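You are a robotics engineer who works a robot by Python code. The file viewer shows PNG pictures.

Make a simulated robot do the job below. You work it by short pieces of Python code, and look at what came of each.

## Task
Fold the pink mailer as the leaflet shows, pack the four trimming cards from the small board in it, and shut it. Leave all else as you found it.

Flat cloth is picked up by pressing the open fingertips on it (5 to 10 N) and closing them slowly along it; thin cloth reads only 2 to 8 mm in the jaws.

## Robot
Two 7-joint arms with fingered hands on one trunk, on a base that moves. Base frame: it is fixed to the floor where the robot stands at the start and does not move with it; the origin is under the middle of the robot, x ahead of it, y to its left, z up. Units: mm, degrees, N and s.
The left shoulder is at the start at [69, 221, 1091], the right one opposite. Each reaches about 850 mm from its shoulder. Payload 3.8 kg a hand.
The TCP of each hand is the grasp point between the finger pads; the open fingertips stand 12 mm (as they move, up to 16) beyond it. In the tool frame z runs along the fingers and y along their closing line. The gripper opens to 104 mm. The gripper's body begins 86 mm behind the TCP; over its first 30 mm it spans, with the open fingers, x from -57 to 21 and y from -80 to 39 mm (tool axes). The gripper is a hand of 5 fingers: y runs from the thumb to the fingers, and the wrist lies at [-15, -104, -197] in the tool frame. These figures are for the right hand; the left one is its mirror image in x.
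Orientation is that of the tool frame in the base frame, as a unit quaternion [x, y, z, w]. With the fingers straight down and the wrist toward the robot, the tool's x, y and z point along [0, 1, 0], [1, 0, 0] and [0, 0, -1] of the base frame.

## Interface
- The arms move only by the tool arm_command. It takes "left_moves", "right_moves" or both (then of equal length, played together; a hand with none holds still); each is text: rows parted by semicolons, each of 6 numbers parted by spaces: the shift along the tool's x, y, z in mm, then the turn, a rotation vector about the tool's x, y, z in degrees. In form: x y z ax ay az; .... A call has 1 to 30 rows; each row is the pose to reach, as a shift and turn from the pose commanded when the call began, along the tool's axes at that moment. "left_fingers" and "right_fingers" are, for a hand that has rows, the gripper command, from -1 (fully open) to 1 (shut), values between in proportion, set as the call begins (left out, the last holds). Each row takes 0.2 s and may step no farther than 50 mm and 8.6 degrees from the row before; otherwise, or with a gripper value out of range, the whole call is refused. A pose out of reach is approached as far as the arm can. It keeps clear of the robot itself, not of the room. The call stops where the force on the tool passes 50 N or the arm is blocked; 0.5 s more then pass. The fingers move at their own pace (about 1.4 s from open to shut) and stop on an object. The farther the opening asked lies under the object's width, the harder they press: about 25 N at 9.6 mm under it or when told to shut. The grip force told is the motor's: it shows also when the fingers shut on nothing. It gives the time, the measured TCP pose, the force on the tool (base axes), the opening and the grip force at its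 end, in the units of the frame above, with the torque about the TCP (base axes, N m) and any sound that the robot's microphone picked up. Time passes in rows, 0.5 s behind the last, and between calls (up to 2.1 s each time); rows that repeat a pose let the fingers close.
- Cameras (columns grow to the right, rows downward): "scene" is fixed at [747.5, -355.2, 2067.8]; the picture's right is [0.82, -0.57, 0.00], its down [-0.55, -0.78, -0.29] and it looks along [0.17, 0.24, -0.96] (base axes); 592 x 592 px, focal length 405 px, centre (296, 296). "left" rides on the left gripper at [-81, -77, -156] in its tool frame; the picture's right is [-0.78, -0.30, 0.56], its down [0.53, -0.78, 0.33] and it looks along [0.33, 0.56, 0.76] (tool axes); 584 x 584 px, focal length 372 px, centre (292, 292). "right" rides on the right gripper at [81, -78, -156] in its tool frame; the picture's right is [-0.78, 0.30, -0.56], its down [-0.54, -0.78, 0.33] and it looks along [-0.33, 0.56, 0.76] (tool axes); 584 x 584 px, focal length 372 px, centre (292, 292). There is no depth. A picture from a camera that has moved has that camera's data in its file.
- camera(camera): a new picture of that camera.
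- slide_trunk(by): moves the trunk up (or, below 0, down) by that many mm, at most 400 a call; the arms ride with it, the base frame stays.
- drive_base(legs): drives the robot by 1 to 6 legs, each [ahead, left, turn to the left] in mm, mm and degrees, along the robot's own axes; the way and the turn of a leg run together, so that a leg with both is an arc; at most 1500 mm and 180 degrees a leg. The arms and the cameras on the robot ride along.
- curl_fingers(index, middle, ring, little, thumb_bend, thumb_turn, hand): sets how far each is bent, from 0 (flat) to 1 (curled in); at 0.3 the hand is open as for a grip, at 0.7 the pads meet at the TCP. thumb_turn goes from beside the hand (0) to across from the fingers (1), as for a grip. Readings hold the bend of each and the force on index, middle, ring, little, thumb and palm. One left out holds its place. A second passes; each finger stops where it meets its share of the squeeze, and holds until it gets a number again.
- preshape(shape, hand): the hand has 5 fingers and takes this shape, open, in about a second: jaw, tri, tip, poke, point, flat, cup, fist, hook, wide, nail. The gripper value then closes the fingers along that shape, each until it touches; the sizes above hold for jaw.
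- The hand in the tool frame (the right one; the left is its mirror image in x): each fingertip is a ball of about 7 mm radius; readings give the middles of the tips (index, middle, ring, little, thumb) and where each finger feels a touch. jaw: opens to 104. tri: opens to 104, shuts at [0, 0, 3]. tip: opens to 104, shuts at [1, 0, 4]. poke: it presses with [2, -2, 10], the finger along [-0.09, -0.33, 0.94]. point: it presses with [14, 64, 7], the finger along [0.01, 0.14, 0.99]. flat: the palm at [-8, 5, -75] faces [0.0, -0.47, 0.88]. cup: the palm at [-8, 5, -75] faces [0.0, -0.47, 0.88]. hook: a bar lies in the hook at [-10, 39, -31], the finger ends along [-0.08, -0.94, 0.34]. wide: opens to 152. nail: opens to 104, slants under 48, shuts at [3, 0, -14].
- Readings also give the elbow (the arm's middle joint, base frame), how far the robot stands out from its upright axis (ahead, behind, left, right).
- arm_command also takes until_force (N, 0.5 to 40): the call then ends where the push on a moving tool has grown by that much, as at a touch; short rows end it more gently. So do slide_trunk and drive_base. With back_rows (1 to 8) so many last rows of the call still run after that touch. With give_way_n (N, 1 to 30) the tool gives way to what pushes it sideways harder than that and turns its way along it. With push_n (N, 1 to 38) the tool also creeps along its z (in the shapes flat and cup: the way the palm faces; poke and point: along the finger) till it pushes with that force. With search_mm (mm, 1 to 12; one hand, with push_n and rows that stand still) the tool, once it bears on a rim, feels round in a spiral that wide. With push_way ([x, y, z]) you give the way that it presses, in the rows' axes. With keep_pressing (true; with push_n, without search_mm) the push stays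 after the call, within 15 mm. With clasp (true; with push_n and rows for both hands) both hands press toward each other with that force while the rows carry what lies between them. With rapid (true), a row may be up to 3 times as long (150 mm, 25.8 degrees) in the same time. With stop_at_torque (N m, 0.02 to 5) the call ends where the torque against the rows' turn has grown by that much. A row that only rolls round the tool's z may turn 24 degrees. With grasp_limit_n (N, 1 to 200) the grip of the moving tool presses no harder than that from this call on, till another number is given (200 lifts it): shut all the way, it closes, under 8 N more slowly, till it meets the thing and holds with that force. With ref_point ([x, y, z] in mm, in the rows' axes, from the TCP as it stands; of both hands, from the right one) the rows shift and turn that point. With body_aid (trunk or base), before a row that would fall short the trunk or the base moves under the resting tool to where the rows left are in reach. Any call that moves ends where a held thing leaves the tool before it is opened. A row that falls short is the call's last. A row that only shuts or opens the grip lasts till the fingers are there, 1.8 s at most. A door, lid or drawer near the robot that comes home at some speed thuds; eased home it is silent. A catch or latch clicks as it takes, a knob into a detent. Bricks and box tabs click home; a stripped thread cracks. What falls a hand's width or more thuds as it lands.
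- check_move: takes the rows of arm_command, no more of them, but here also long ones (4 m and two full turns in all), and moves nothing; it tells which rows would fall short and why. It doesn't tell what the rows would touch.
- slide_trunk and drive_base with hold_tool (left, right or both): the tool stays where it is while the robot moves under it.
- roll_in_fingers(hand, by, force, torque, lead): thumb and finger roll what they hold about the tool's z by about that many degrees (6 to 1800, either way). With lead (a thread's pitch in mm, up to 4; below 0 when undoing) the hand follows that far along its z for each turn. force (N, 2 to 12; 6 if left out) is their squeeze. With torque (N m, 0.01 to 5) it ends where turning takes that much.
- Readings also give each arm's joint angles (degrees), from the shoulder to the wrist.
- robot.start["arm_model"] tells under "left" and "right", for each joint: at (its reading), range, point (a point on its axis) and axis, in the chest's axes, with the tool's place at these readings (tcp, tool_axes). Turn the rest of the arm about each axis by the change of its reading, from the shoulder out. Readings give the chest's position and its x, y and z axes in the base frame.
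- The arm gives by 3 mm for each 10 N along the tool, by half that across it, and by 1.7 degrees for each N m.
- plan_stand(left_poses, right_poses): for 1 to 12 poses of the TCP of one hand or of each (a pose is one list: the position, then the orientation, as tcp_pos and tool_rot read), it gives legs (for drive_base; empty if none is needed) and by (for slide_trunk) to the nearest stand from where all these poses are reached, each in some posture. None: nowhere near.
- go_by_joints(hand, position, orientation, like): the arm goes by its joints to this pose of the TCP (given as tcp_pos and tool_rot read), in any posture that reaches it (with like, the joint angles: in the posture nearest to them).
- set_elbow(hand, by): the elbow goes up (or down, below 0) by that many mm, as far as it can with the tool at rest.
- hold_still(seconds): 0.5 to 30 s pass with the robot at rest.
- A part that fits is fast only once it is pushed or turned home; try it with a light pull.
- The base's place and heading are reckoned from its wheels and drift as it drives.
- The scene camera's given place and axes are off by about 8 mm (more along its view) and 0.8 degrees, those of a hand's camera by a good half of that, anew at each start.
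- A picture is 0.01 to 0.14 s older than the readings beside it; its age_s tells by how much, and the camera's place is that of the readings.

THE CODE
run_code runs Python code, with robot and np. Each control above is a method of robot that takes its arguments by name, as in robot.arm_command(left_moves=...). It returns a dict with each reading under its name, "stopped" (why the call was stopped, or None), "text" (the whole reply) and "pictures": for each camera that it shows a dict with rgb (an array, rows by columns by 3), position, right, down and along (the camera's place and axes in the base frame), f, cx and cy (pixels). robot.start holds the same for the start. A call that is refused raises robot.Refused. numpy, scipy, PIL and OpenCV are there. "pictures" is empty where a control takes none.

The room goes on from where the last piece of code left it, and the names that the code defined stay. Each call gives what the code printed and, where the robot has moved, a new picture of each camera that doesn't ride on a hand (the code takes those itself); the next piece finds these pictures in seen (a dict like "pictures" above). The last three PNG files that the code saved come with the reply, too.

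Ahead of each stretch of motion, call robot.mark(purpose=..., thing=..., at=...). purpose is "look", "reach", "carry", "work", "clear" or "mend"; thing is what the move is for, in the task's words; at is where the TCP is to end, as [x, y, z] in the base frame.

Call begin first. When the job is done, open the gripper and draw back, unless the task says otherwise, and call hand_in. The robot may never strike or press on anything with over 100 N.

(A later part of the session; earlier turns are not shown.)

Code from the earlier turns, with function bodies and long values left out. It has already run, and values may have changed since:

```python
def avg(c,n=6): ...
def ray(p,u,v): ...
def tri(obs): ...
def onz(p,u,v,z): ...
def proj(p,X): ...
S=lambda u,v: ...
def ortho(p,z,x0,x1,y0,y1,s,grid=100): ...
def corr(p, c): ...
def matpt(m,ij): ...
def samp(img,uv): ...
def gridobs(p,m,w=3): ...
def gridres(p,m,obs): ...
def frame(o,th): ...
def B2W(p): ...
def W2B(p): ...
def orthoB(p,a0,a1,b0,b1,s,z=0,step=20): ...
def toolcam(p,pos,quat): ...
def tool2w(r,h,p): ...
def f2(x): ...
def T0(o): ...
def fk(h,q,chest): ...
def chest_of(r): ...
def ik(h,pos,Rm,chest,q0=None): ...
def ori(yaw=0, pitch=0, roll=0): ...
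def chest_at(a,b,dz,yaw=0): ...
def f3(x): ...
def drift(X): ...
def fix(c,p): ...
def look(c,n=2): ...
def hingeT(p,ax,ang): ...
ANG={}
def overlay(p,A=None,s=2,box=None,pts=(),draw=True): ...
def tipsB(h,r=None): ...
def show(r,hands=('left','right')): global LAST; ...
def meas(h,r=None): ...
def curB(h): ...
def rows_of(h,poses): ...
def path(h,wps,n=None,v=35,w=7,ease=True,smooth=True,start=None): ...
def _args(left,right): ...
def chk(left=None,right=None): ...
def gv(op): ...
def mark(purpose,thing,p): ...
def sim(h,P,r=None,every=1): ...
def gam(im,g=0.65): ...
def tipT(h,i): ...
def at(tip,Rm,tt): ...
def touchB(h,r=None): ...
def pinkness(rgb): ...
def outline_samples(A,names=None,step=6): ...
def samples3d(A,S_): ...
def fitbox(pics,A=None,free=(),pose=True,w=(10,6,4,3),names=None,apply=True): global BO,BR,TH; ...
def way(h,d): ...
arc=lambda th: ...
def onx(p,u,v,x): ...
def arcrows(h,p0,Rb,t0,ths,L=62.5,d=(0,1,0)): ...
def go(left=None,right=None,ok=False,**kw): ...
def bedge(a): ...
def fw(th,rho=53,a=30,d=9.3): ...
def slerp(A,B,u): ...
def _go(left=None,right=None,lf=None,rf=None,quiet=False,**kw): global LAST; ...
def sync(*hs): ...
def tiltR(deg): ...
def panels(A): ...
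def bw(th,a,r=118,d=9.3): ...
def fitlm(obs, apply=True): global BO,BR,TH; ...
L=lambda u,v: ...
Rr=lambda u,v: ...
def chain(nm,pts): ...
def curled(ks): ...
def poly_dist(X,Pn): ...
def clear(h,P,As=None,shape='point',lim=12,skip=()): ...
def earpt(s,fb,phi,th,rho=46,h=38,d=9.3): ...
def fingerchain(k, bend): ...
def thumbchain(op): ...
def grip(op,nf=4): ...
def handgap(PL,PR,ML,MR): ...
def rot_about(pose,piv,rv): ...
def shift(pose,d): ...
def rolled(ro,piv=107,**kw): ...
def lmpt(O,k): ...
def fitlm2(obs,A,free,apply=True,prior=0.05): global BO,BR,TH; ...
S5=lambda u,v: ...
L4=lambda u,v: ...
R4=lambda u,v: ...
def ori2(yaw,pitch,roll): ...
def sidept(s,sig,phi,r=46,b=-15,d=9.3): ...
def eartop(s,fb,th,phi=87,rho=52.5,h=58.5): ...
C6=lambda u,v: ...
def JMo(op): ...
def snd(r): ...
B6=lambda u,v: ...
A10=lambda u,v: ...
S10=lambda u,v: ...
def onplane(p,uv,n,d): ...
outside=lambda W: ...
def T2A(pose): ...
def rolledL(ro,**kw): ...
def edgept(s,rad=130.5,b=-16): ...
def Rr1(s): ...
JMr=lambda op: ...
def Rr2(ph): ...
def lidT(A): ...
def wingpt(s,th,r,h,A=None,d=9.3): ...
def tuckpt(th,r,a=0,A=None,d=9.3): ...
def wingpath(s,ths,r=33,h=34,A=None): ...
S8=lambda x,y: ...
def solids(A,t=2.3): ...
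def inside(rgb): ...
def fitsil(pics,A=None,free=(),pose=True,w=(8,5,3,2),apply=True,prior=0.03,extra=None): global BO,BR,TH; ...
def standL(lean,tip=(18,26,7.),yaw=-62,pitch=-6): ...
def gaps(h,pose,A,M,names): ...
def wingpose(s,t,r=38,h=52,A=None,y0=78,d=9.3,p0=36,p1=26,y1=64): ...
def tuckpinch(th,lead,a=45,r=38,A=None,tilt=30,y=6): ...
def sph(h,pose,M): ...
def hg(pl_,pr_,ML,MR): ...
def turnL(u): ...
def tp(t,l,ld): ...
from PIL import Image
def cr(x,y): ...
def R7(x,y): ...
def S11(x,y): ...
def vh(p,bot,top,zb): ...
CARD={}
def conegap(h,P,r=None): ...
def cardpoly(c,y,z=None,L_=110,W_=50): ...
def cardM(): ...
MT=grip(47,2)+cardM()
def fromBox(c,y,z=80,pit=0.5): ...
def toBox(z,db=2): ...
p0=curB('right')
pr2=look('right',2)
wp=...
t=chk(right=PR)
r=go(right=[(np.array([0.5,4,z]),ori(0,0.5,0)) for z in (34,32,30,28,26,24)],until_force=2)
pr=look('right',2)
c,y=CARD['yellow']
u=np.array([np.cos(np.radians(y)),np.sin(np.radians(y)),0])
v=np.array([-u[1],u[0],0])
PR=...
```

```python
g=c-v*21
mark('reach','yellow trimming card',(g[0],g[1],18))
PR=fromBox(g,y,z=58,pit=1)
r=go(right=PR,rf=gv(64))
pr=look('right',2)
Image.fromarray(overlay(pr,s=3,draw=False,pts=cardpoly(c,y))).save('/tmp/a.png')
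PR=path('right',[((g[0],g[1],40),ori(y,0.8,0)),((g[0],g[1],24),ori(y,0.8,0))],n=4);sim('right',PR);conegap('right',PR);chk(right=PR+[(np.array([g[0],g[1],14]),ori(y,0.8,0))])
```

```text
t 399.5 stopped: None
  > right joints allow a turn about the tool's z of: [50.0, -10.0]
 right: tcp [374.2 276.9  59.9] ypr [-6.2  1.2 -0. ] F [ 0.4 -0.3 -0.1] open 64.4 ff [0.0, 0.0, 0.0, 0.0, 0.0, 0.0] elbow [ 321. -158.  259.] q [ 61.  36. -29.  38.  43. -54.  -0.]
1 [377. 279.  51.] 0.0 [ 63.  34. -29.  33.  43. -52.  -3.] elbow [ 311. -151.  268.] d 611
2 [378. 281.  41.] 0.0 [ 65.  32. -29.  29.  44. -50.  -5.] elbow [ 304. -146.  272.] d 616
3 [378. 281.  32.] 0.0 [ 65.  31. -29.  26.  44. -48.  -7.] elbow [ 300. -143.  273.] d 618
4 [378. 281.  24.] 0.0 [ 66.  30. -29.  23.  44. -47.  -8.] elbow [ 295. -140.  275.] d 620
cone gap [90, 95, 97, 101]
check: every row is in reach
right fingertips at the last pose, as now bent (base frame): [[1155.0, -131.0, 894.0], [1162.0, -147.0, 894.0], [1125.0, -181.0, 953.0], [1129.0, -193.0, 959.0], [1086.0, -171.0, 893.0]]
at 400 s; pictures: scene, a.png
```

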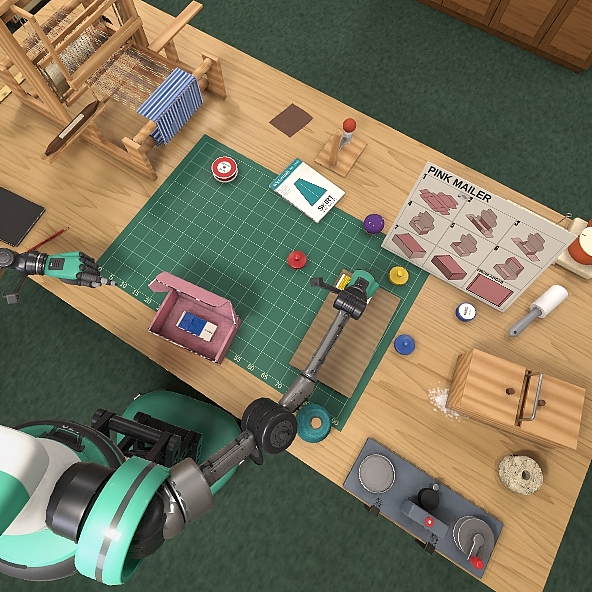

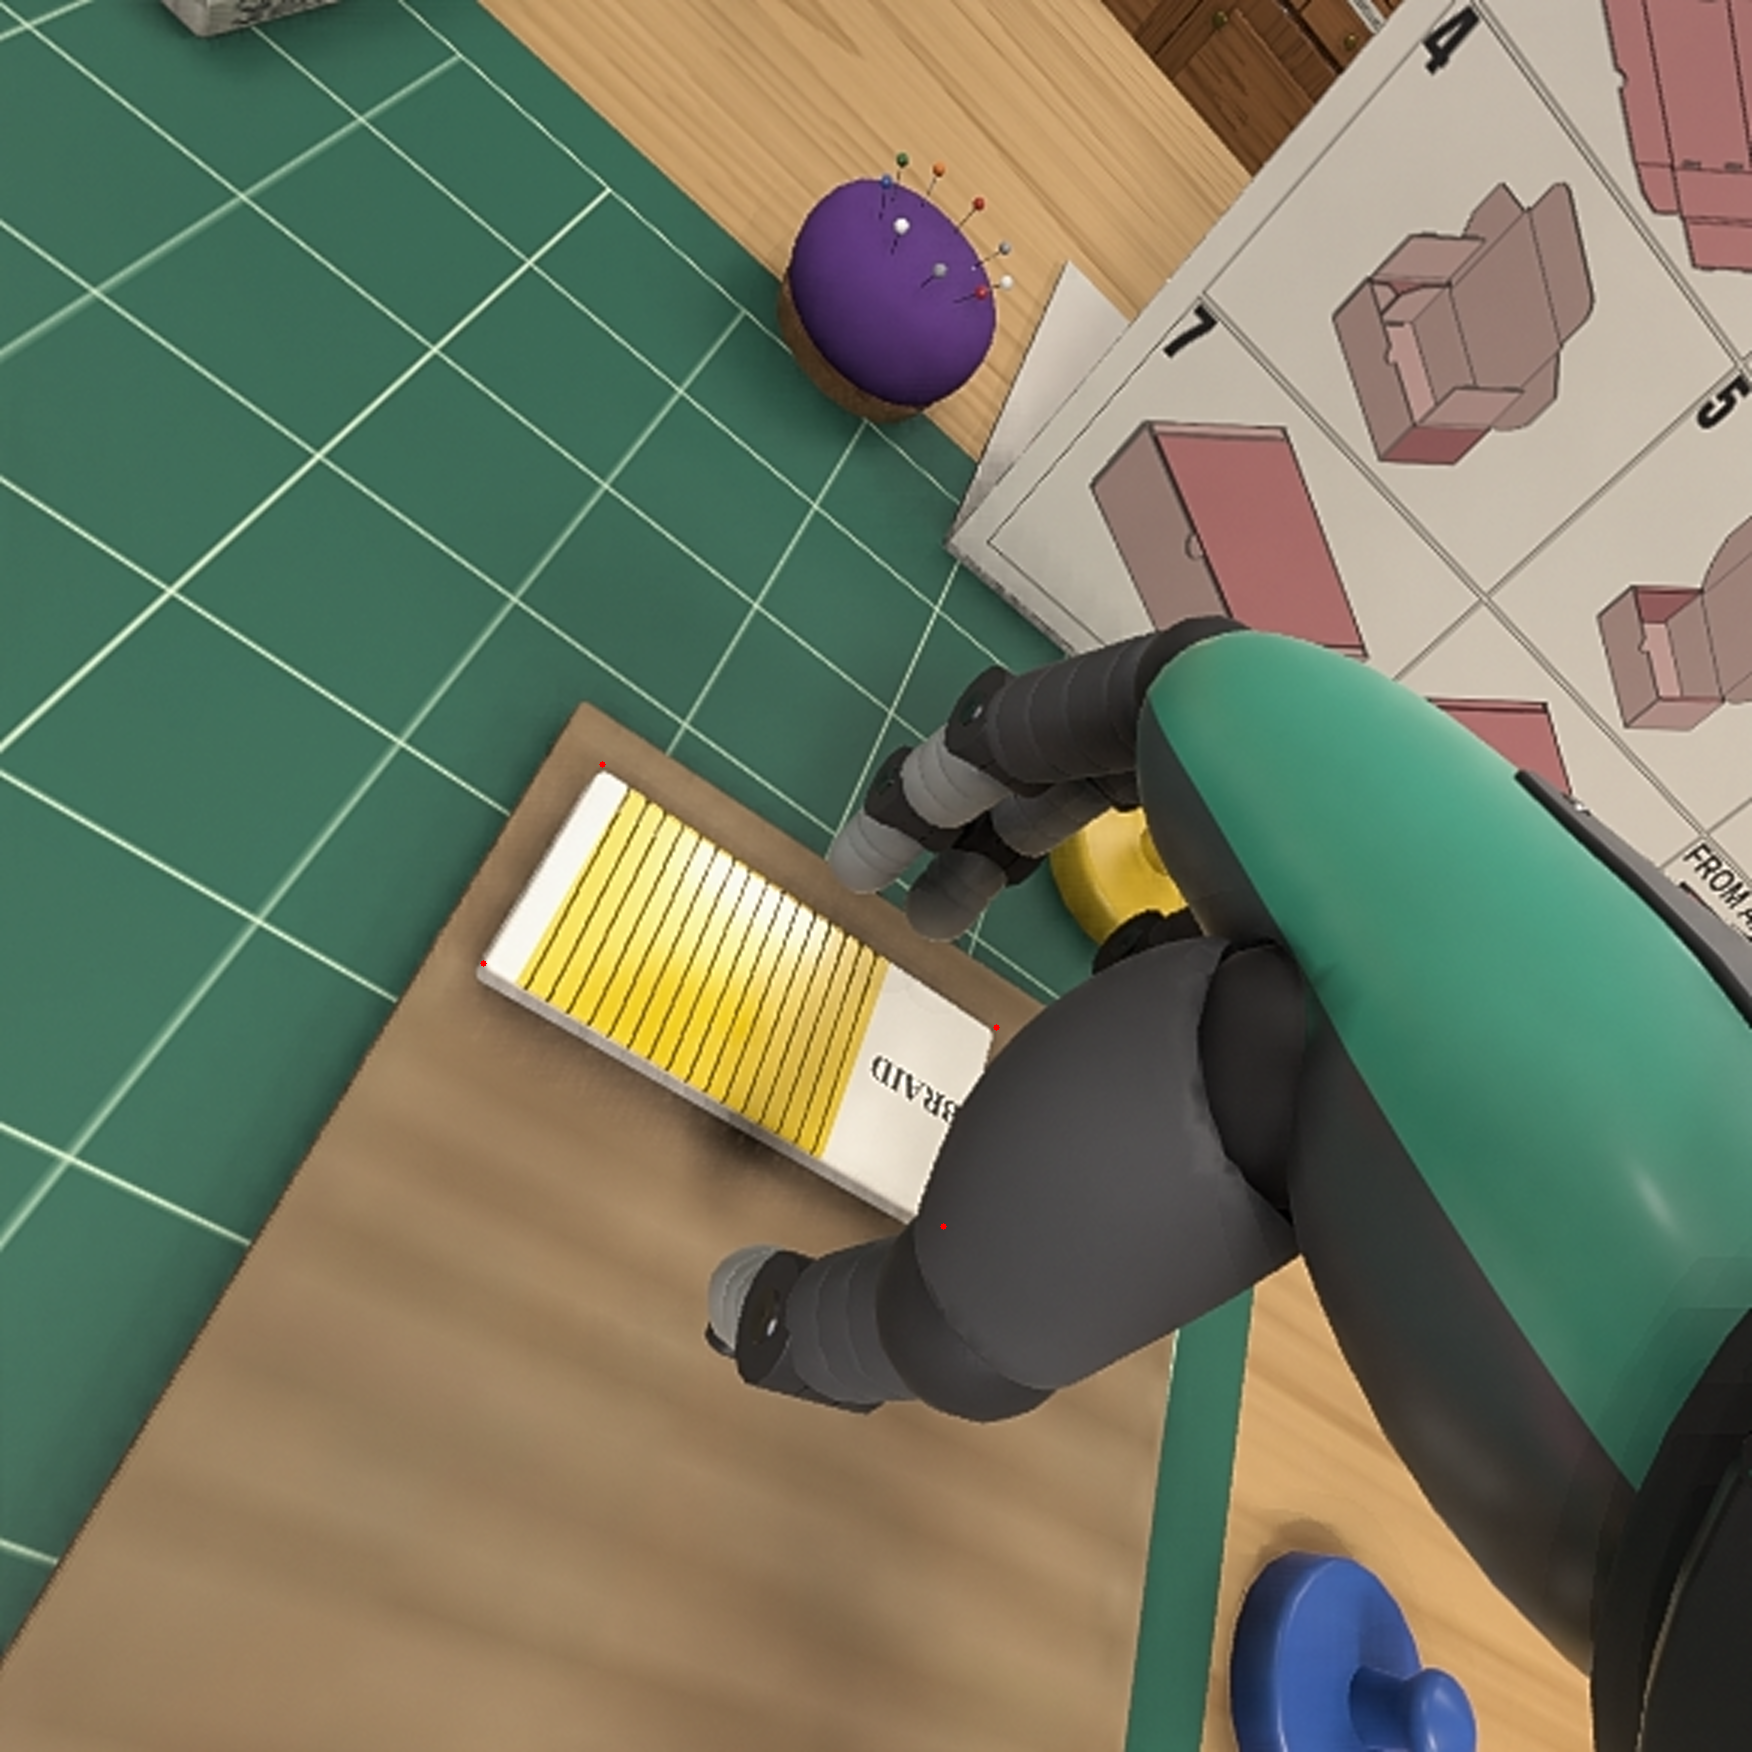

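```python
g=g-v*0.7
PR=path('right',[((g[0],g[1],42),ori(y,0.8,0)),((g[0],g[1],25),ori(y,0.8,0))],n=4)
r=go(right=PR,rf=-1);print(r['right_fingertips'])
assert abs(r['right_wrist_force'][2])<3
r=go(right=[(np.array([g[0],g[1],z]),ori(y,0.8,0)) for z in (22,20,18,16,14,12,10)],until_force=3)
print(curB('right')[0],r['right_fingertips'])
pr=look('right',2)
Image.fromarray(overlay(pr,s=2.5,draw=False,pts=cardpoly(c,y))).save('/tmp/a.png')
```

```text
t 400.7 stopped: None
  > right joints allow a turn about the tool's z of: [40.0, 0.0]
 right: tcp [379.2 278.8  24.6] ypr [-6.2  1.2 -0. ] F [ 0.1  0.2 -0.4] open 102.9 ff [0.1, 0.0, 0.0, 0.1, 0.0, 0.0] elbow [ 299. -146.  270.] q [ 64.  32. -28.  27.  44. -48.  -6.]
[[9.3, 56.9, 4.3], [-8.6, 58.6, 3.1], [-25.6, -7.0, -56.3], [-36.9, -7.9, -61.8], [0.0, -58.7, 2.0]]
t 402.5 stopped: stopped in row 7 (right hand): the force on the tool changed by as much as was asked; the commanded pose now lies on the row's line, as far along as the tool got
  > right joints allow a turn about the tool's z of: [40.0, 0.0]
  > stopped in row 7 (right hand): the force on the tool changed by as much as was asked; the commanded pose now lies on the row's line, as far along as the tool got
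  > right_touch: [-, [-10.9, 62.1, 12.4], -, -, [0.3, -60.3, 8.7]]
 right: tcp [378.5 280.3  16.7] ypr [-6.2  1.3 -0.1] F [0.5 0.4 2.2] open 103.0 ff [0.1, 0.7, 0.0, 0.1, 0.5, 0.0] elbow [ 293. -140.  277.] q [ 66.  30. -31.  21.  47. -44.  -9.]
[378.46 280.31  16.7 ] [[9.3, 56.9, 4.3], [-9.4, 60.0, 3.5], [-25.6, -7.0, -56.3], [-36.9, -7.9, -61.8], [-0.7, -61.0, 2.7]]
at 403 s; pictures: scene, a.png
```

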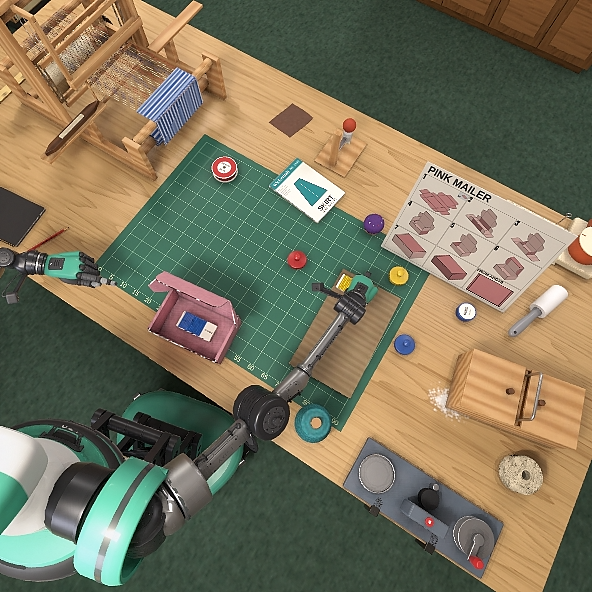

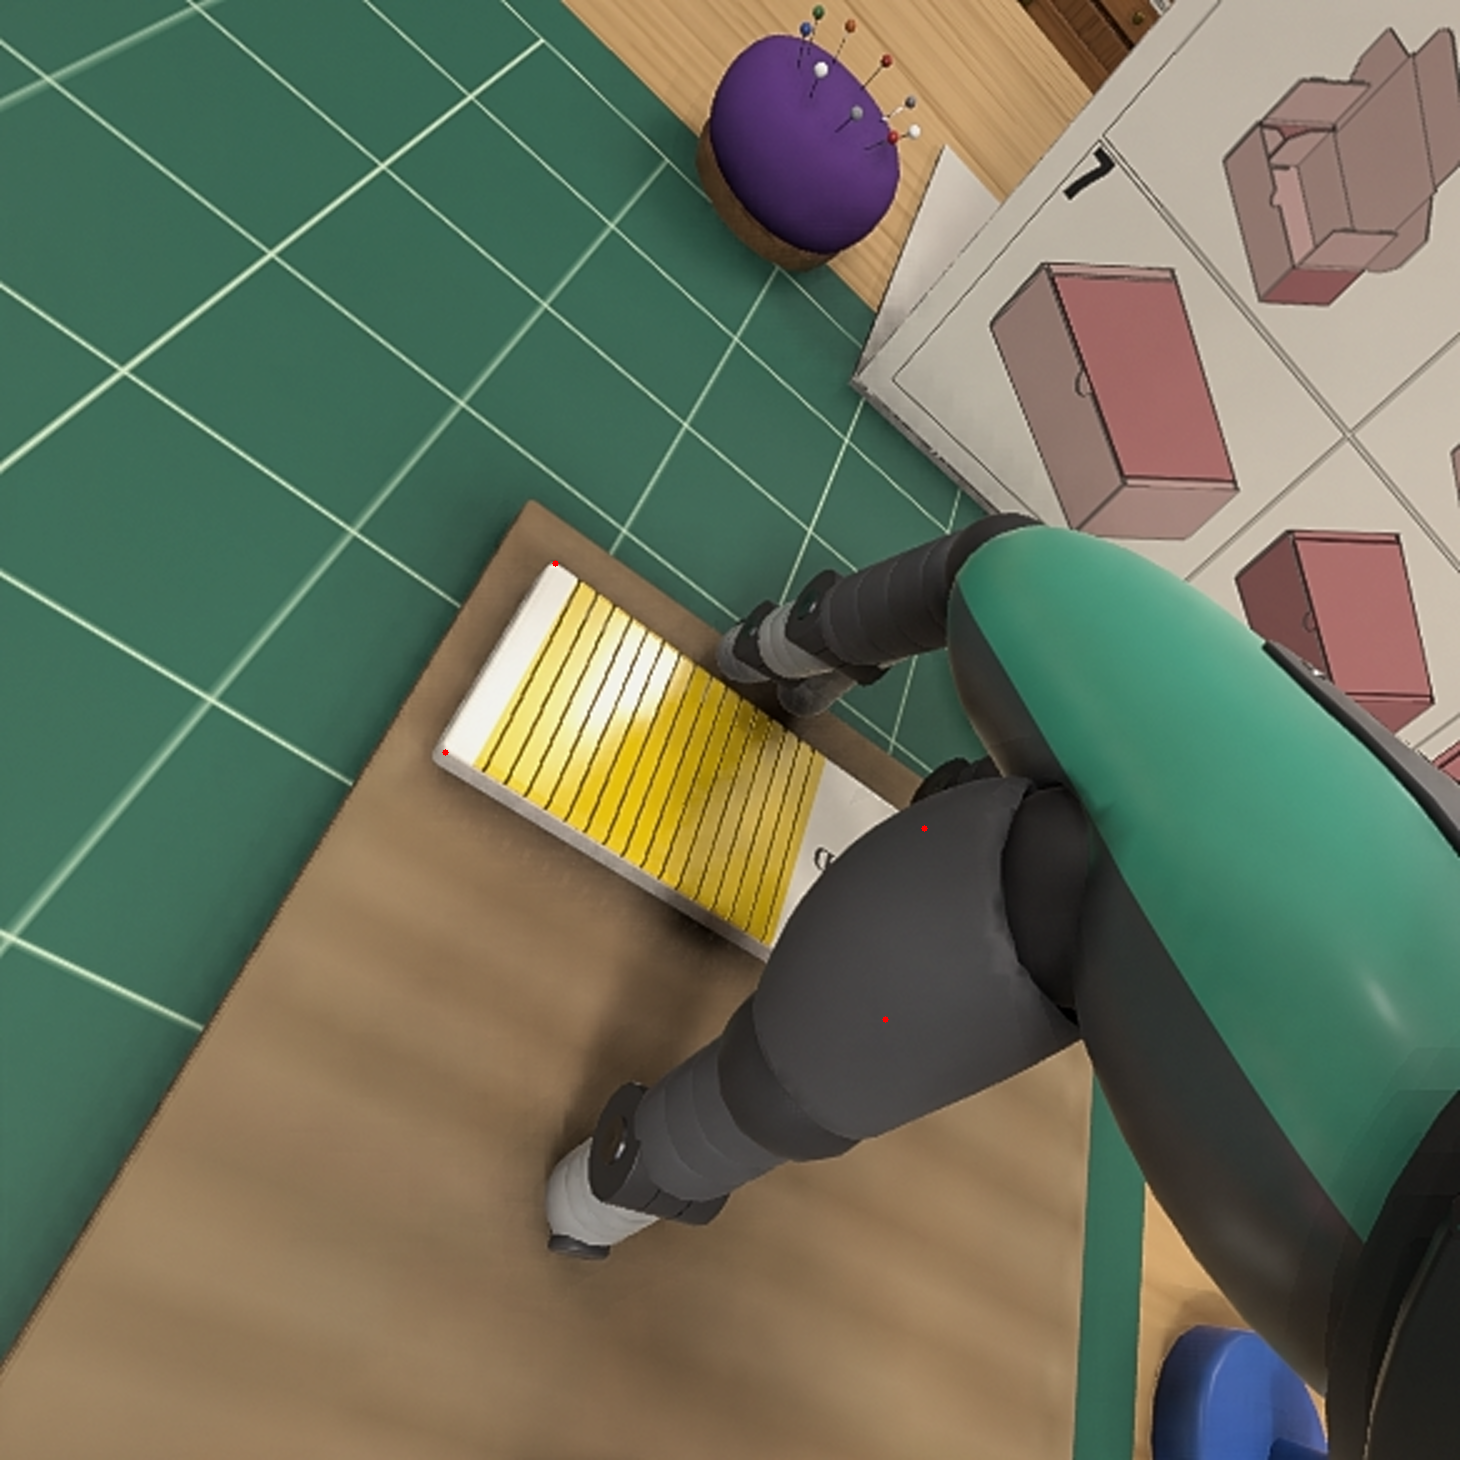

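```python
p0=curB('right')
r=go(right=[(p0[0]+[0,-0.5,0.5],ori(y,0.6,0))]*7,rf=1,grasp_limit_n=12)
print(r['right_fingertips'])
pr=look('right',2);Image.fromarray(overlay(pr,s=2,draw=False)).save('/tmp/a.png')
```

```text
t 404.4 stopped: None
  > right joints allow a turn about the tool's z of: [30.0, 0.0]
  > left_mean force: [-0.04, 0.0, 0.08]
  > right_mean force: [0.02, 0.15, 2.77]
  > right_touch: [-, [-13.4, 34.1, 12.0], -, -, [3.9, -43.3, 12.0]]
 right: tcp [377.8 279.2  17.6] ypr [-6.2  0.5  0.3] F [-0.8 -0.7  3.3] open 70.8 ff [0.1, 1.4, 0.0, 0.1, 2.6, 0.0] elbow [ 290. -135.  282.] q [ 68.  29. -31.  18.  47. -45. -10.]
[[8.9, 56.2, 4.1], [-8.8, 34.5, 4.0], [-25.6, -7.0, -56.3], [-36.9, -7.9, -61.8], [-0.1, -38.0, 3.0]]
at 404 s; pictures: scene, a.png
```

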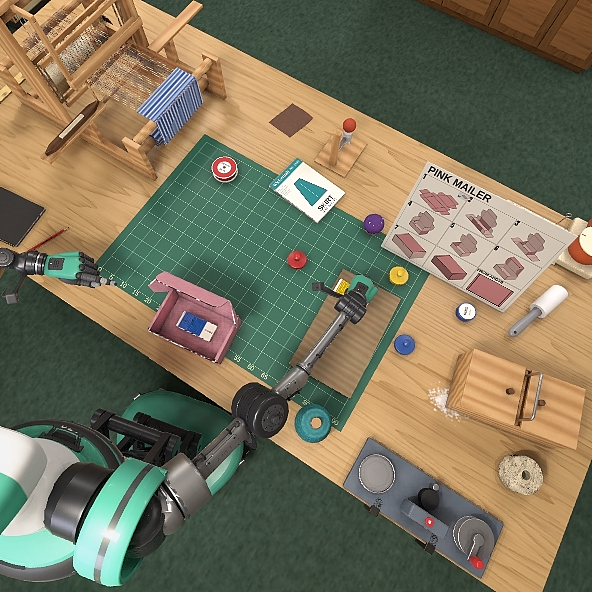

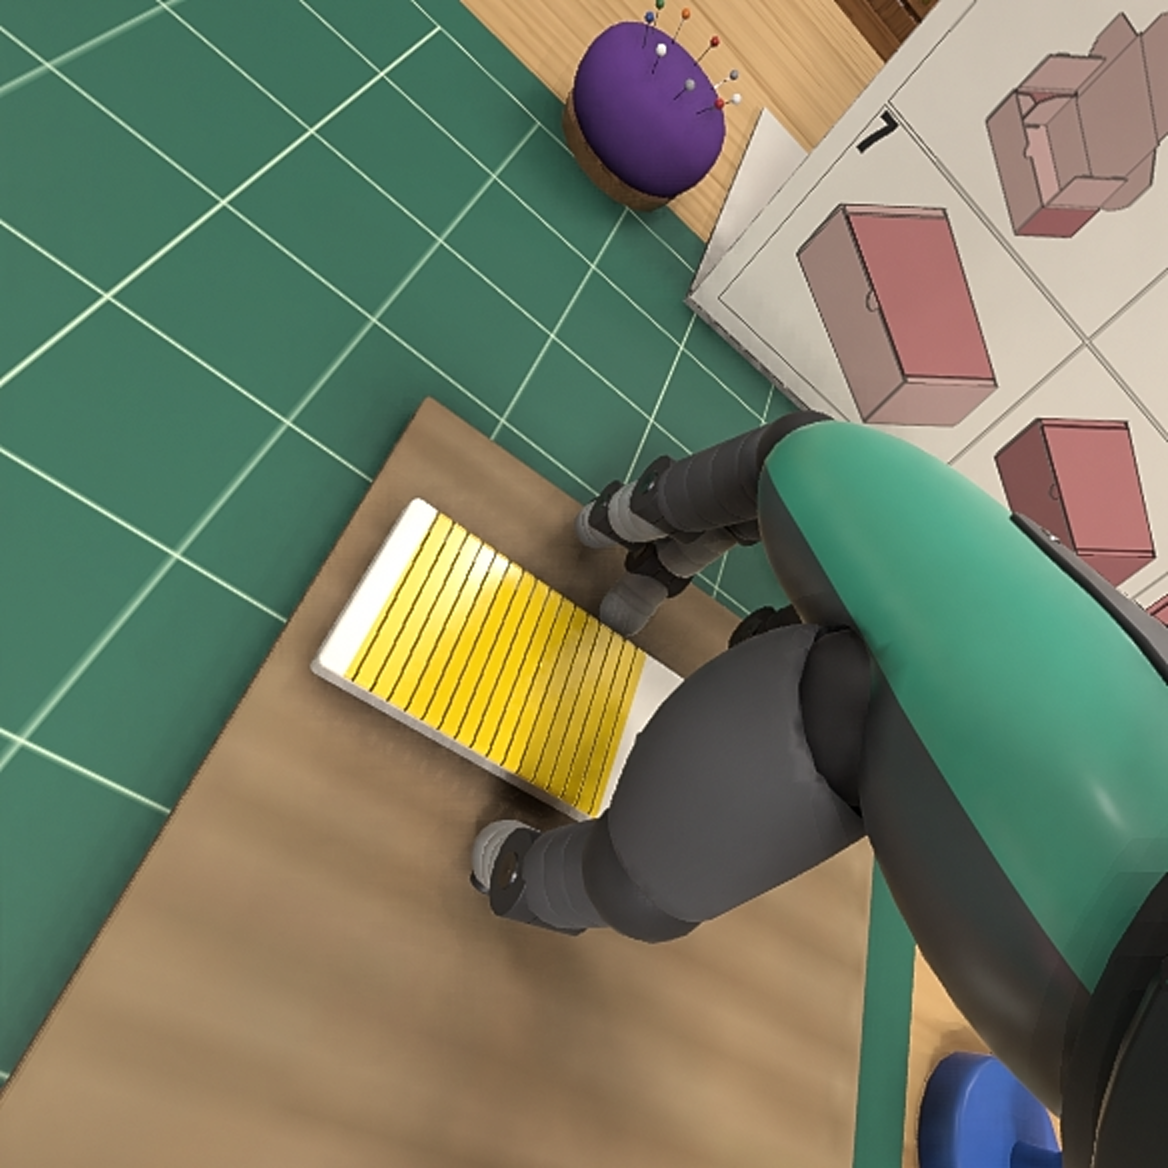

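```python
p0=curB('right')
r=go(right=[shift(p0,(0,0,0.5))]*5,rf=1,grasp_limit_n=12)
print(r['right_fingertips'],r['right_gripper_force'])
pr=look('right',2);Image.fromarray(overlay(pr,s=2,draw=False)).save('/tmp/a.png')
```

```text
t 405.9 stopped: None
  > right joints allow a turn about the tool's z of: [30.0, 0.0]
  > left_mean force: [-0.23, -0.15, -0.08]
  > right_mean force: [-0.96, -0.24, 3.64]
  > right_touch: [[7.9, 46.1, 11.7], [-8.8, 23.8, 4.3], -, -, [1.8, -28.4, 4.3]]
 right: tcp [378.5 281.   18.3] ypr [-6.2  0.5  0.3] F [-0.4 -0.9  2.9] open 58.7 ff [0.8, 10.2, 0.0, 0.0, 10.5, 0.1] elbow [ 289. -133.  282.] q [ 68.  29. -31.  18.  47. -45. -11.]
[[7.9, 46.4, 6.0], [-9.4, 26.7, 5.2], [-24.4, -7.7, -61.1], [-36.0, -8.4, -65.1], [0.6, -33.2, 3.1]] 12.7
at 406 s; pictures: scene, a.png
```

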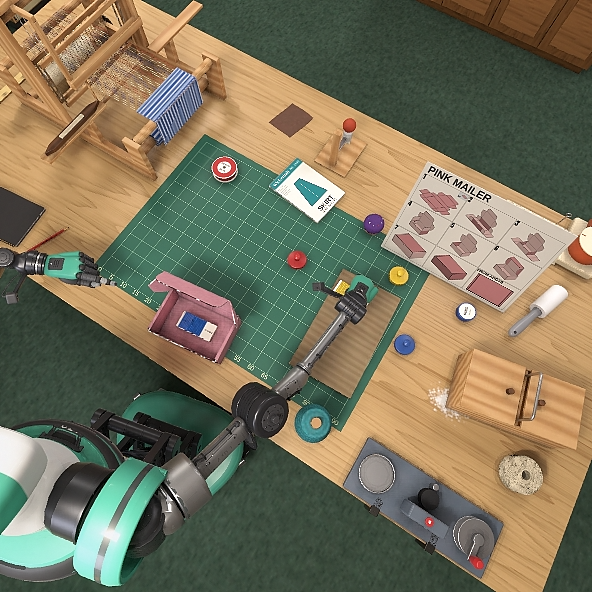

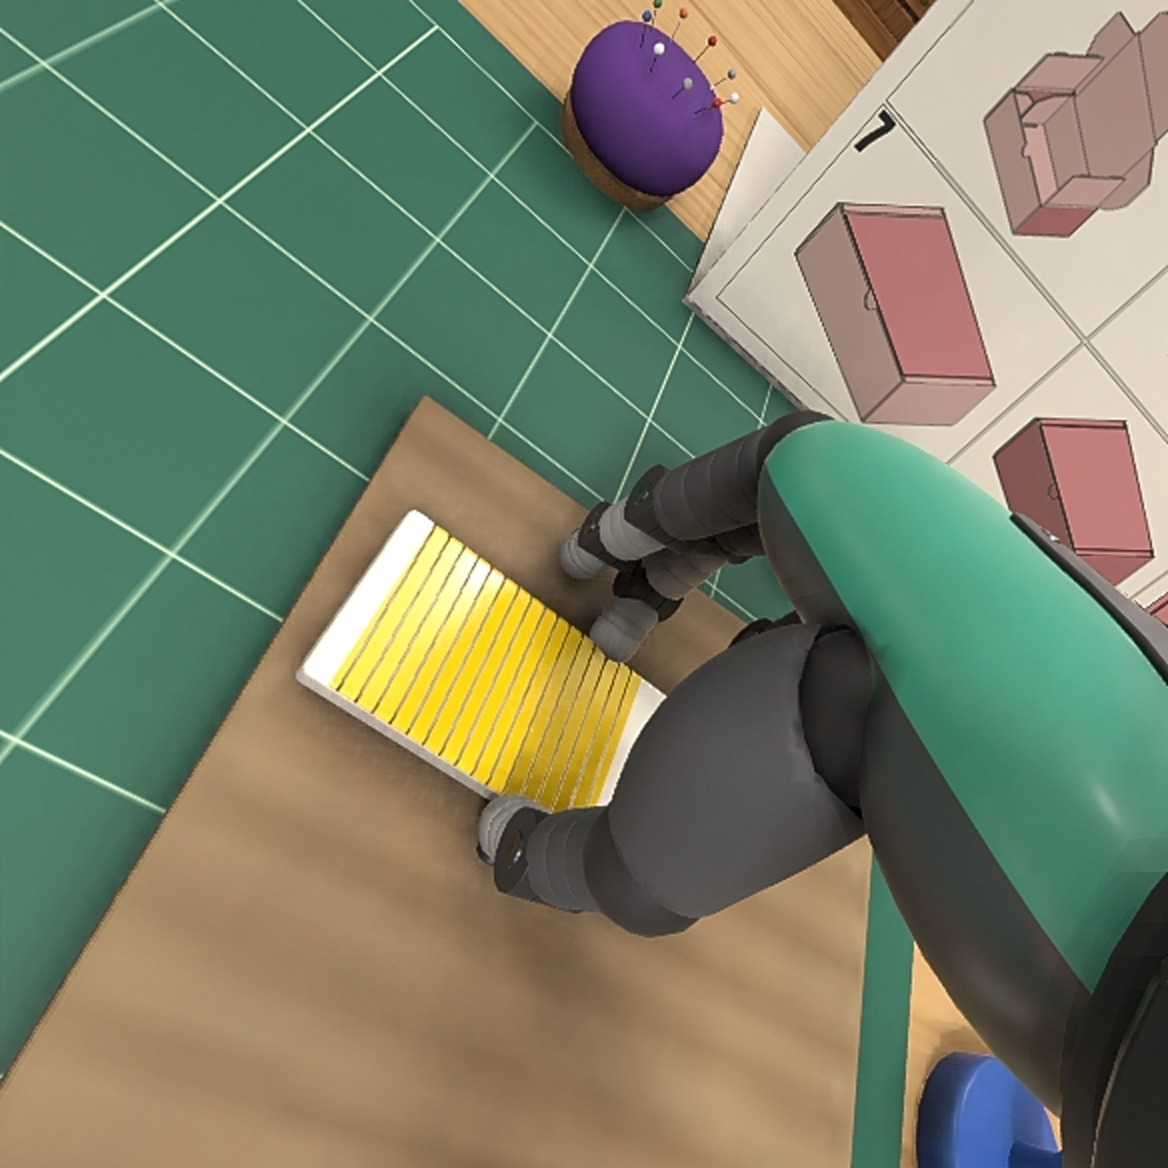

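```python
p0=curB('right')
r=go(right=[shift(p0,(0,0,0.3))]*6)
print(r['right_fingertips'],r['right_gripper_force'])
pr=look('right',2);Image.fromarray(overlay(pr,s=2,draw=False)).save('/tmp/a.png')
```

```text
t 407.3 stopped: None
  > right joints allow a turn about the tool's z of: [30.0, 0.0]
  > left_mean force: [0.13, -0.15, -0.08]
  > right_mean force: [-0.82, 0.45, 2.59]
  > right_touch: [[8.0, 46.5, 12.5], [-9.2, 23.0, 6.4], -, -, [0.4, -26.9, 3.4]]
 right: tcp [378.8 280.   18.4] ypr [-6.2  0.6  0.3] F [-0.9 -1.3  3. ] open 58.7 ff [0.3, 11.1, 0.0, 0.0, 9.6, 0.1] elbow [ 292. -137.  283.] q [ 67.  30. -31.  20.  47. -45. -10.]
[[7.9, 46.4, 6.0], [-9.2, 27.4, 4.6], [-25.0, -4.8, -64.3], [-36.6, -4.1, -70.9], [0.9, -31.4, 2.4]] 12.0
at 407 s; pictures: scene, a.png
```

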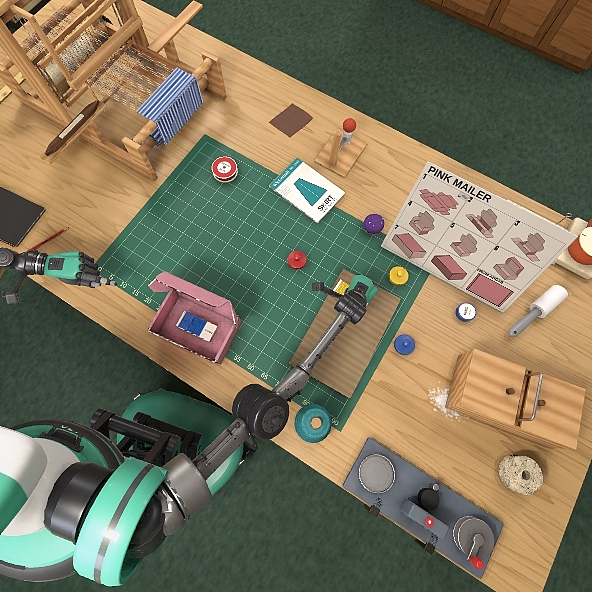

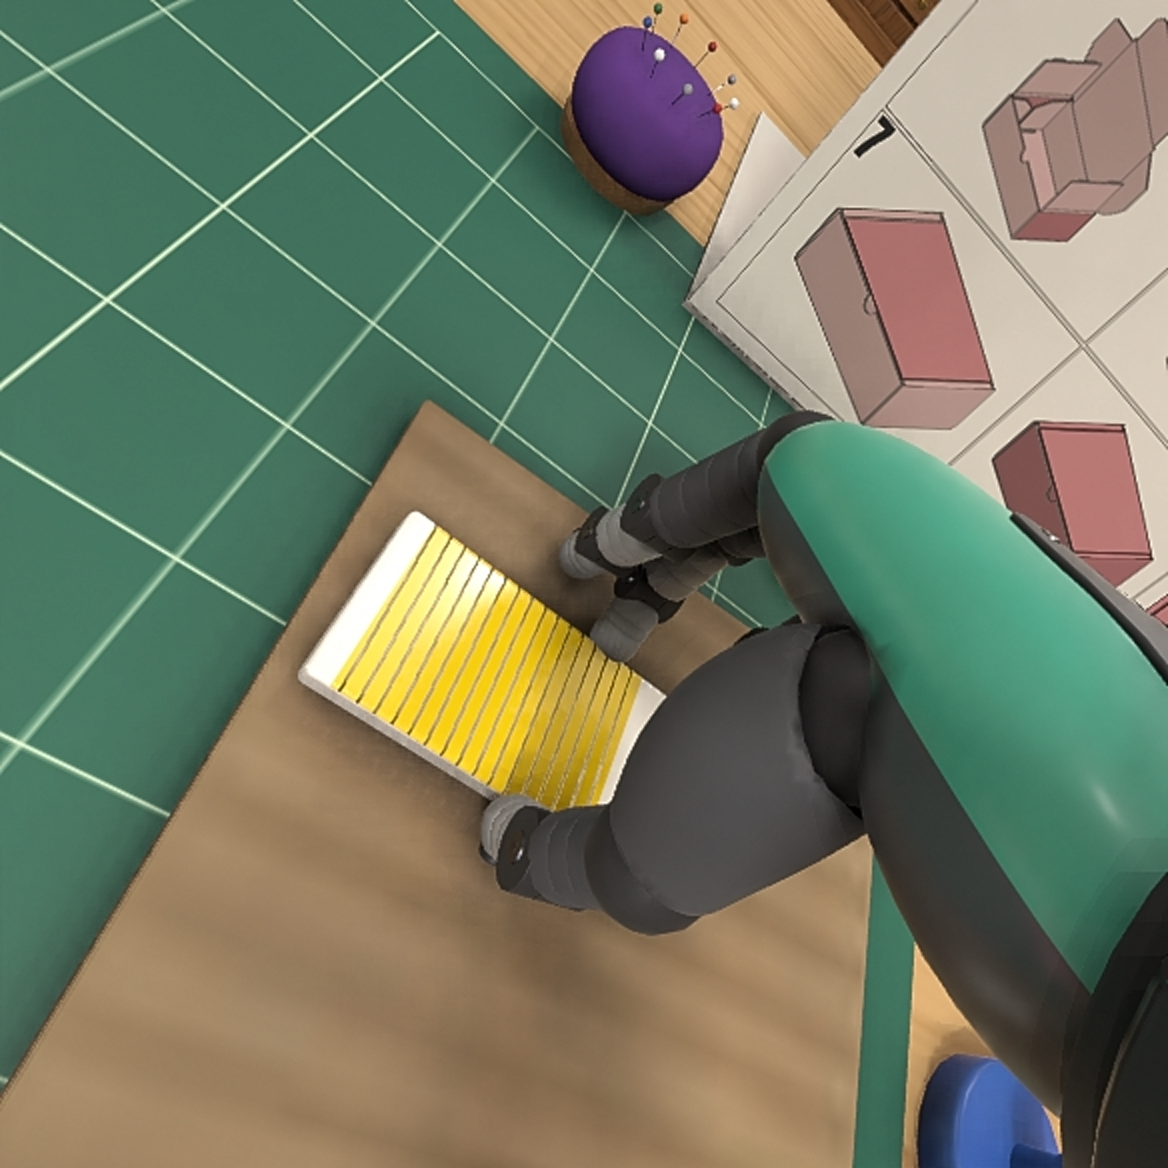

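```python
p0=curB('right')
mark('carry','yellow trimming card',(0,4,39))
r=go(right=[shift(p0,(0,-1,3))]+[shift(p0,(0,-3,6))]*5,rf=1,grasp_limit_n=12)
print(r['right_fingertips'],r['right_gripper_force'])
pr=look('right',2);Image.fromarray(overlay(pr,s=2,draw=False)).save('/tmp/a.png')
```

```text
t 408.6 stopped: None
  > right joints allow a turn about the tool's z of: [40.0, 0.0]
  > left_mean force: [-0.11, -0.25, -0.14]
  > right_mean force: [0.09, 0.12, -0.1]
  > right_touch: [-, [-9.4, 22.9, 4.5], -, -, [0.2, -27.0, 3.1]]
 right: tcp [379.8 277.3  25. ] ypr [-6.4  0.5  0.3] F [ 0.8  0.1 -0.5] open 56.9 ff [0.0, 9.2, 0.0, 0.1, 9.2, 0.1] elbow [ 301. -147.  271.] q [ 64.  32. -31.  26.  46. -48.  -6.]
[[7.3, 43.8, 5.5], [-9.2, 27.4, 4.6], [-25.1, -3.9, -64.6], [-36.6, -4.1, -70.9], [0.4, -32.3, 3.3]] 12.3
at 409 s; pictures: scene, a.png
```

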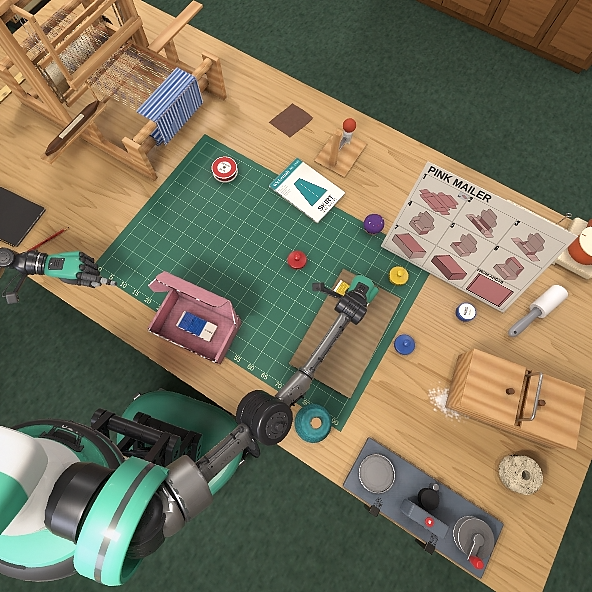

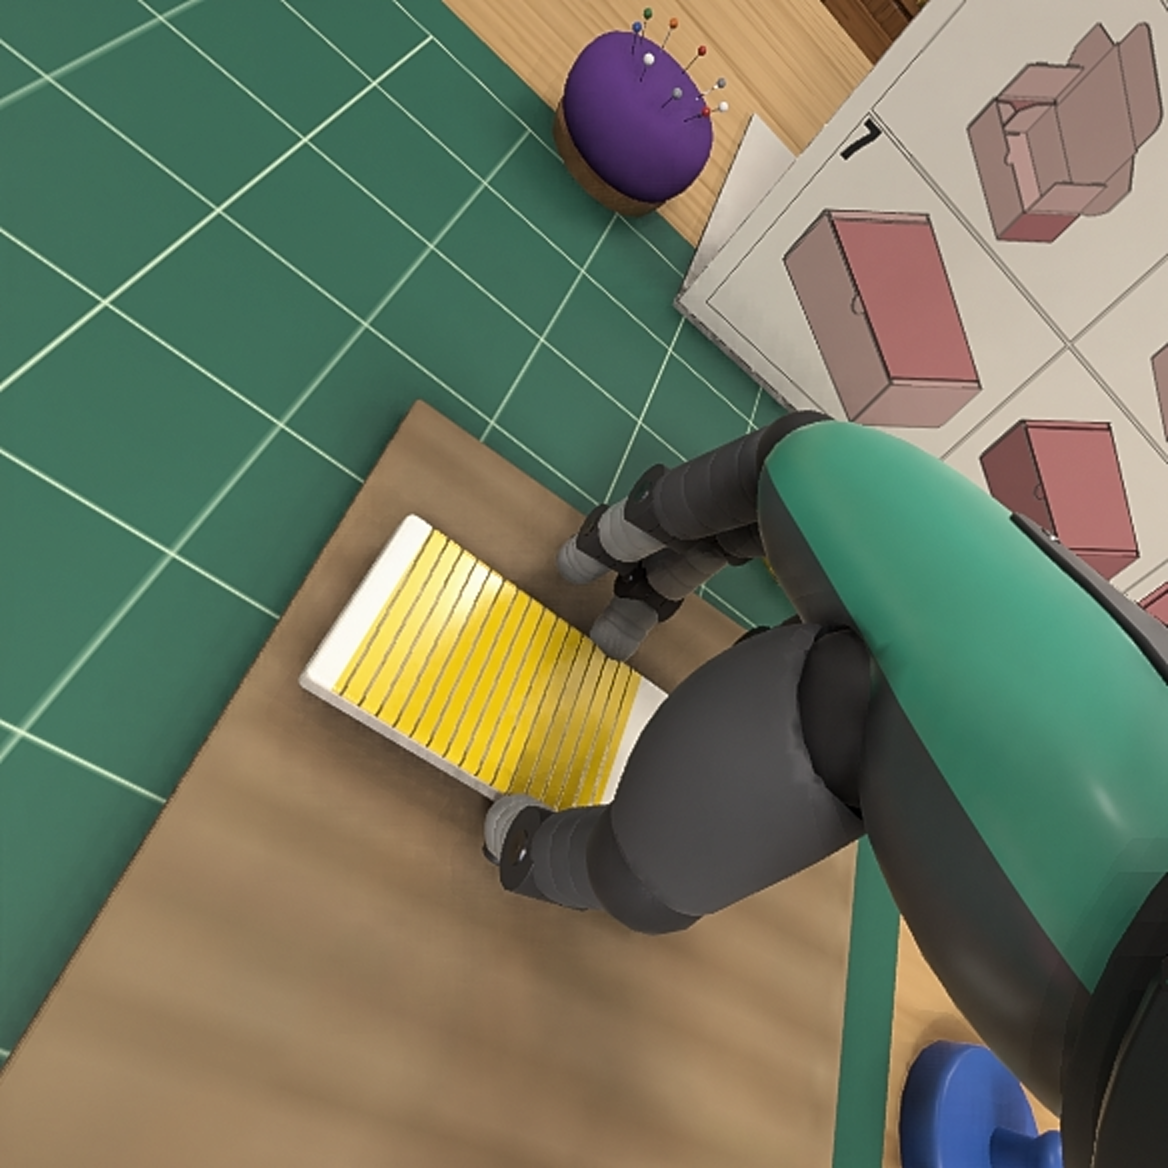

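```python
p0=curB('right');print(p0[0])
mark('mend','yellow trimming card',(p0[0][0],p0[0][1],18))
q=np.array([p0[0][0],p0[0][1]-3,18.0])
r=go(right=[(q+[0,1.5,3],ori(y,0.6,0)),(q,ori(y,0.6,0))])
r=go(right=[(q+[0,-2,0],ori(y,0.6,0))]*2,rf=gv(64));print(r['right_fingertips'])
r=go(right=[(q+[0,-2,-0.8],ori(y,0.6,0))]*7,rf=1,grasp_limit_n=12)
print(r['right_fingertips'],r['right_gripper_force'])
pr=look('right',2);Image.fromarray(overlay(pr,s=2,draw=False)).save('/tmp/a.png')
```

```text
[378.46 276.81  24.  ]
t 409.5 stopped: None
  > right joints allow a turn about the tool's z of: [40.0, 0.0]
  > right_touch: [-, [-8.9, 22.8, 5.7], -, -, [0.1, -27.1, 2.9]]
 right: tcp [377.9 273.6  19.2] ypr [-6.4  0.6  0.3] F [0.9 0.8 1.6] open 56.8 ff [0.2, 10.7, 0.0, 0.0, 9.3, 0.1] elbow [ 307. -151.  265.] q [ 62.  33. -31.  28.  46. -47.  -5.]
t 410.2 stopped: None
  > right joints allow a turn about the tool's z of: [40.0, 0.0]
  > right_touch: [-, [-11.5, 27.4, 10.8], -, -, [3.2, -36.7, 11.2]]
 right: tcp [379.3 271.2  19.6] ypr [-6.2  0.6  0.3] F [-0.4  0.   2.3] open 62.4 ff [0.2, 1.4, 0.1, 0.0, 1.7, 0.1] elbow [ 314. -154.  261.] q [ 61.  34. -31.  31.  46. -48.  -4.]
[[8.0, 47.2, 5.2], [-9.6, 29.2, 4.0], [-25.1, -3.9, -64.6], [-36.6, -4.1, -70.9], [-0.1, -33.6, 2.9]]
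t 412.0 stopped: None
  > right joints allow a turn about the tool's z of: [40.0, 0.0]
  > left_mean force: [-0.29, 0.13, -0.06]
  > right_mean force: [-0.4, -0.39, 3.61]
  > right_touch: [[7.7, 46.0, 12.9], [-8.9, 23.7, 4.5], -, -, [1.6, -28.2, 4.8]]
 right: tcp [379.4 271.7  19.4] ypr [-6.4  0.5  0.3] F [ 0.6 -0.8  3.6] open 58.2 ff [0.5, 9.5, 0.1, 0.1, 11.1, 0.1] elbow [ 308. -150.  261.] q [ 62.  33. -31.  30.  46. -48.  -5.]
[[8.5, 46.0, 6.1], [-9.1, 28.3, 3.2], [-25.7, -7.3, -63.2], [-36.1, -6.9, -69.0], [1.3, -31.1, 3.1]] 11.3
at 412 s; pictures: scene, a.png
```

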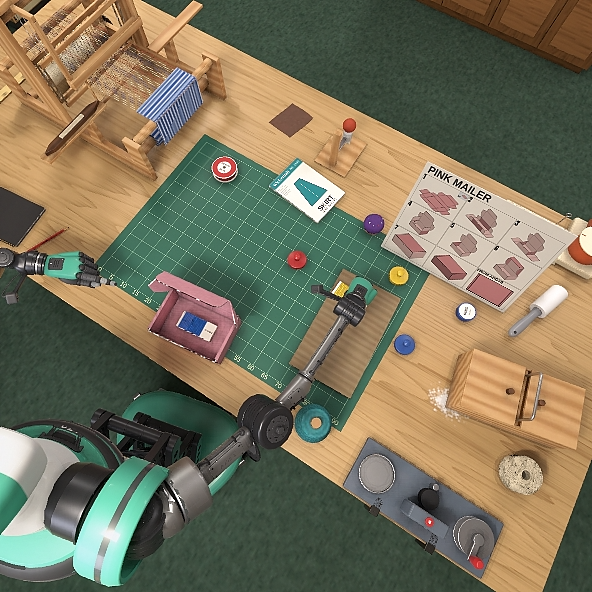

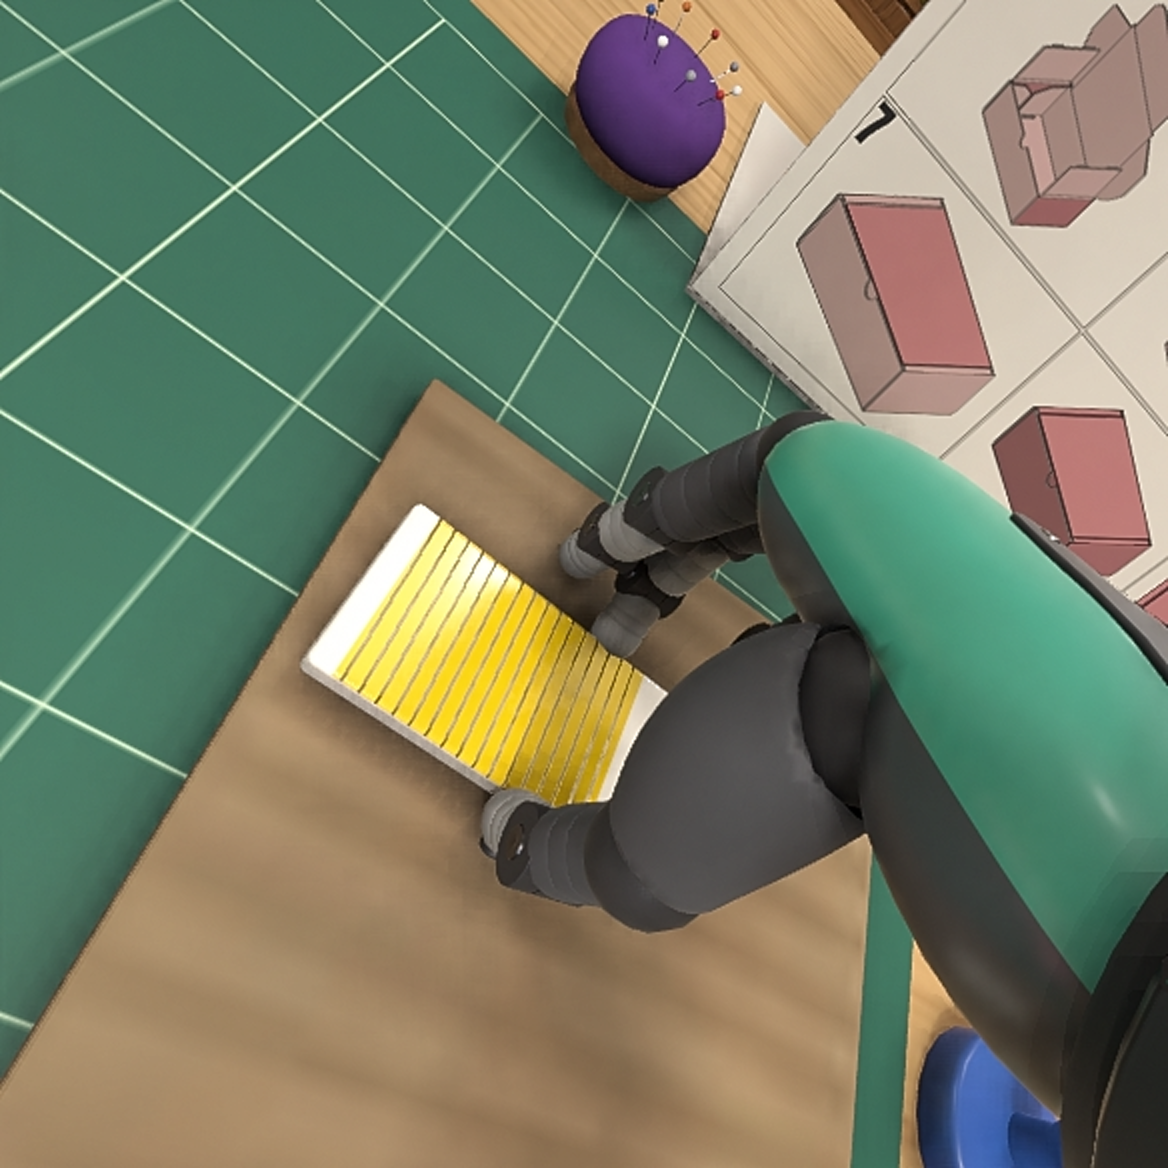

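```python
p0=curB('right');print(p0[0])
yy=y-3
q=np.array([379.0,269.5,18.0])
r=go(right=[p0,(q+[0,1,3],ori(y-1,0.6,0)),(q+[0,0,6],ori(yy,0.6,0)),(q+[0,0,6],ori(yy,0.6,0))],rf=-1);print(r['right_fingertips'])
r=go(right=[(q+[0,0,6],ori(yy,0.6,0))]*2+[(q+[0,0,4],ori(yy,0.6,0)),(q+[0,0,2],ori(yy,0.6,0))],rf=gv(64));print(r['right_fingertips'])
pr=look('right',2);Image.fromarray(overlay(pr,s=2,draw=False)).save('/tmp/a.png')
```

```text
[378.46 271.81  17.2 ]
t 414.2 stopped: None
  > right joints allow a turn about the tool's z of: [40.0, -10.0]
 right: tcp [378.8 269.4  23.1] ypr [-9.   0.5  0.2] F [0.2 0.3 0.1] open 99.2 ff [0.1, 0.0, 0.0, 0.0, 0.0, 0.0] elbow [ 314. -161.  258.] q [ 59.  35. -31.  36.  43. -50.   3.]
[[7.9, 54.0, 4.3], [-9.2, 59.1, 4.0], [-25.1, -6.1, -56.4], [-35.7, -8.8, -62.0], [0.1, -59.1, 1.5]]
t 416.1 stopped: None
  > right joints allow a turn about the tool's z of: [40.0, -10.0]
 right: tcp [379.1 268.8  19.1] ypr [-9.   0.4  0.3] F [0.2 0.5 0.6] open 63.5 ff [0.1, 0.0, 0.0, 0.0, 0.0, 0.0] elbow [ 315. -158.  258.] q [ 59.  35. -31.  34.  44. -49.   2.]
[[8.8, 38.4, 3.4], [-9.1, 39.6, 3.8], [-25.3, -6.8, -54.6], [-36.0, -7.4, -61.2], [0.4, -40.6, 3.1]]
at 416 s; pictures: scene, a.png
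```

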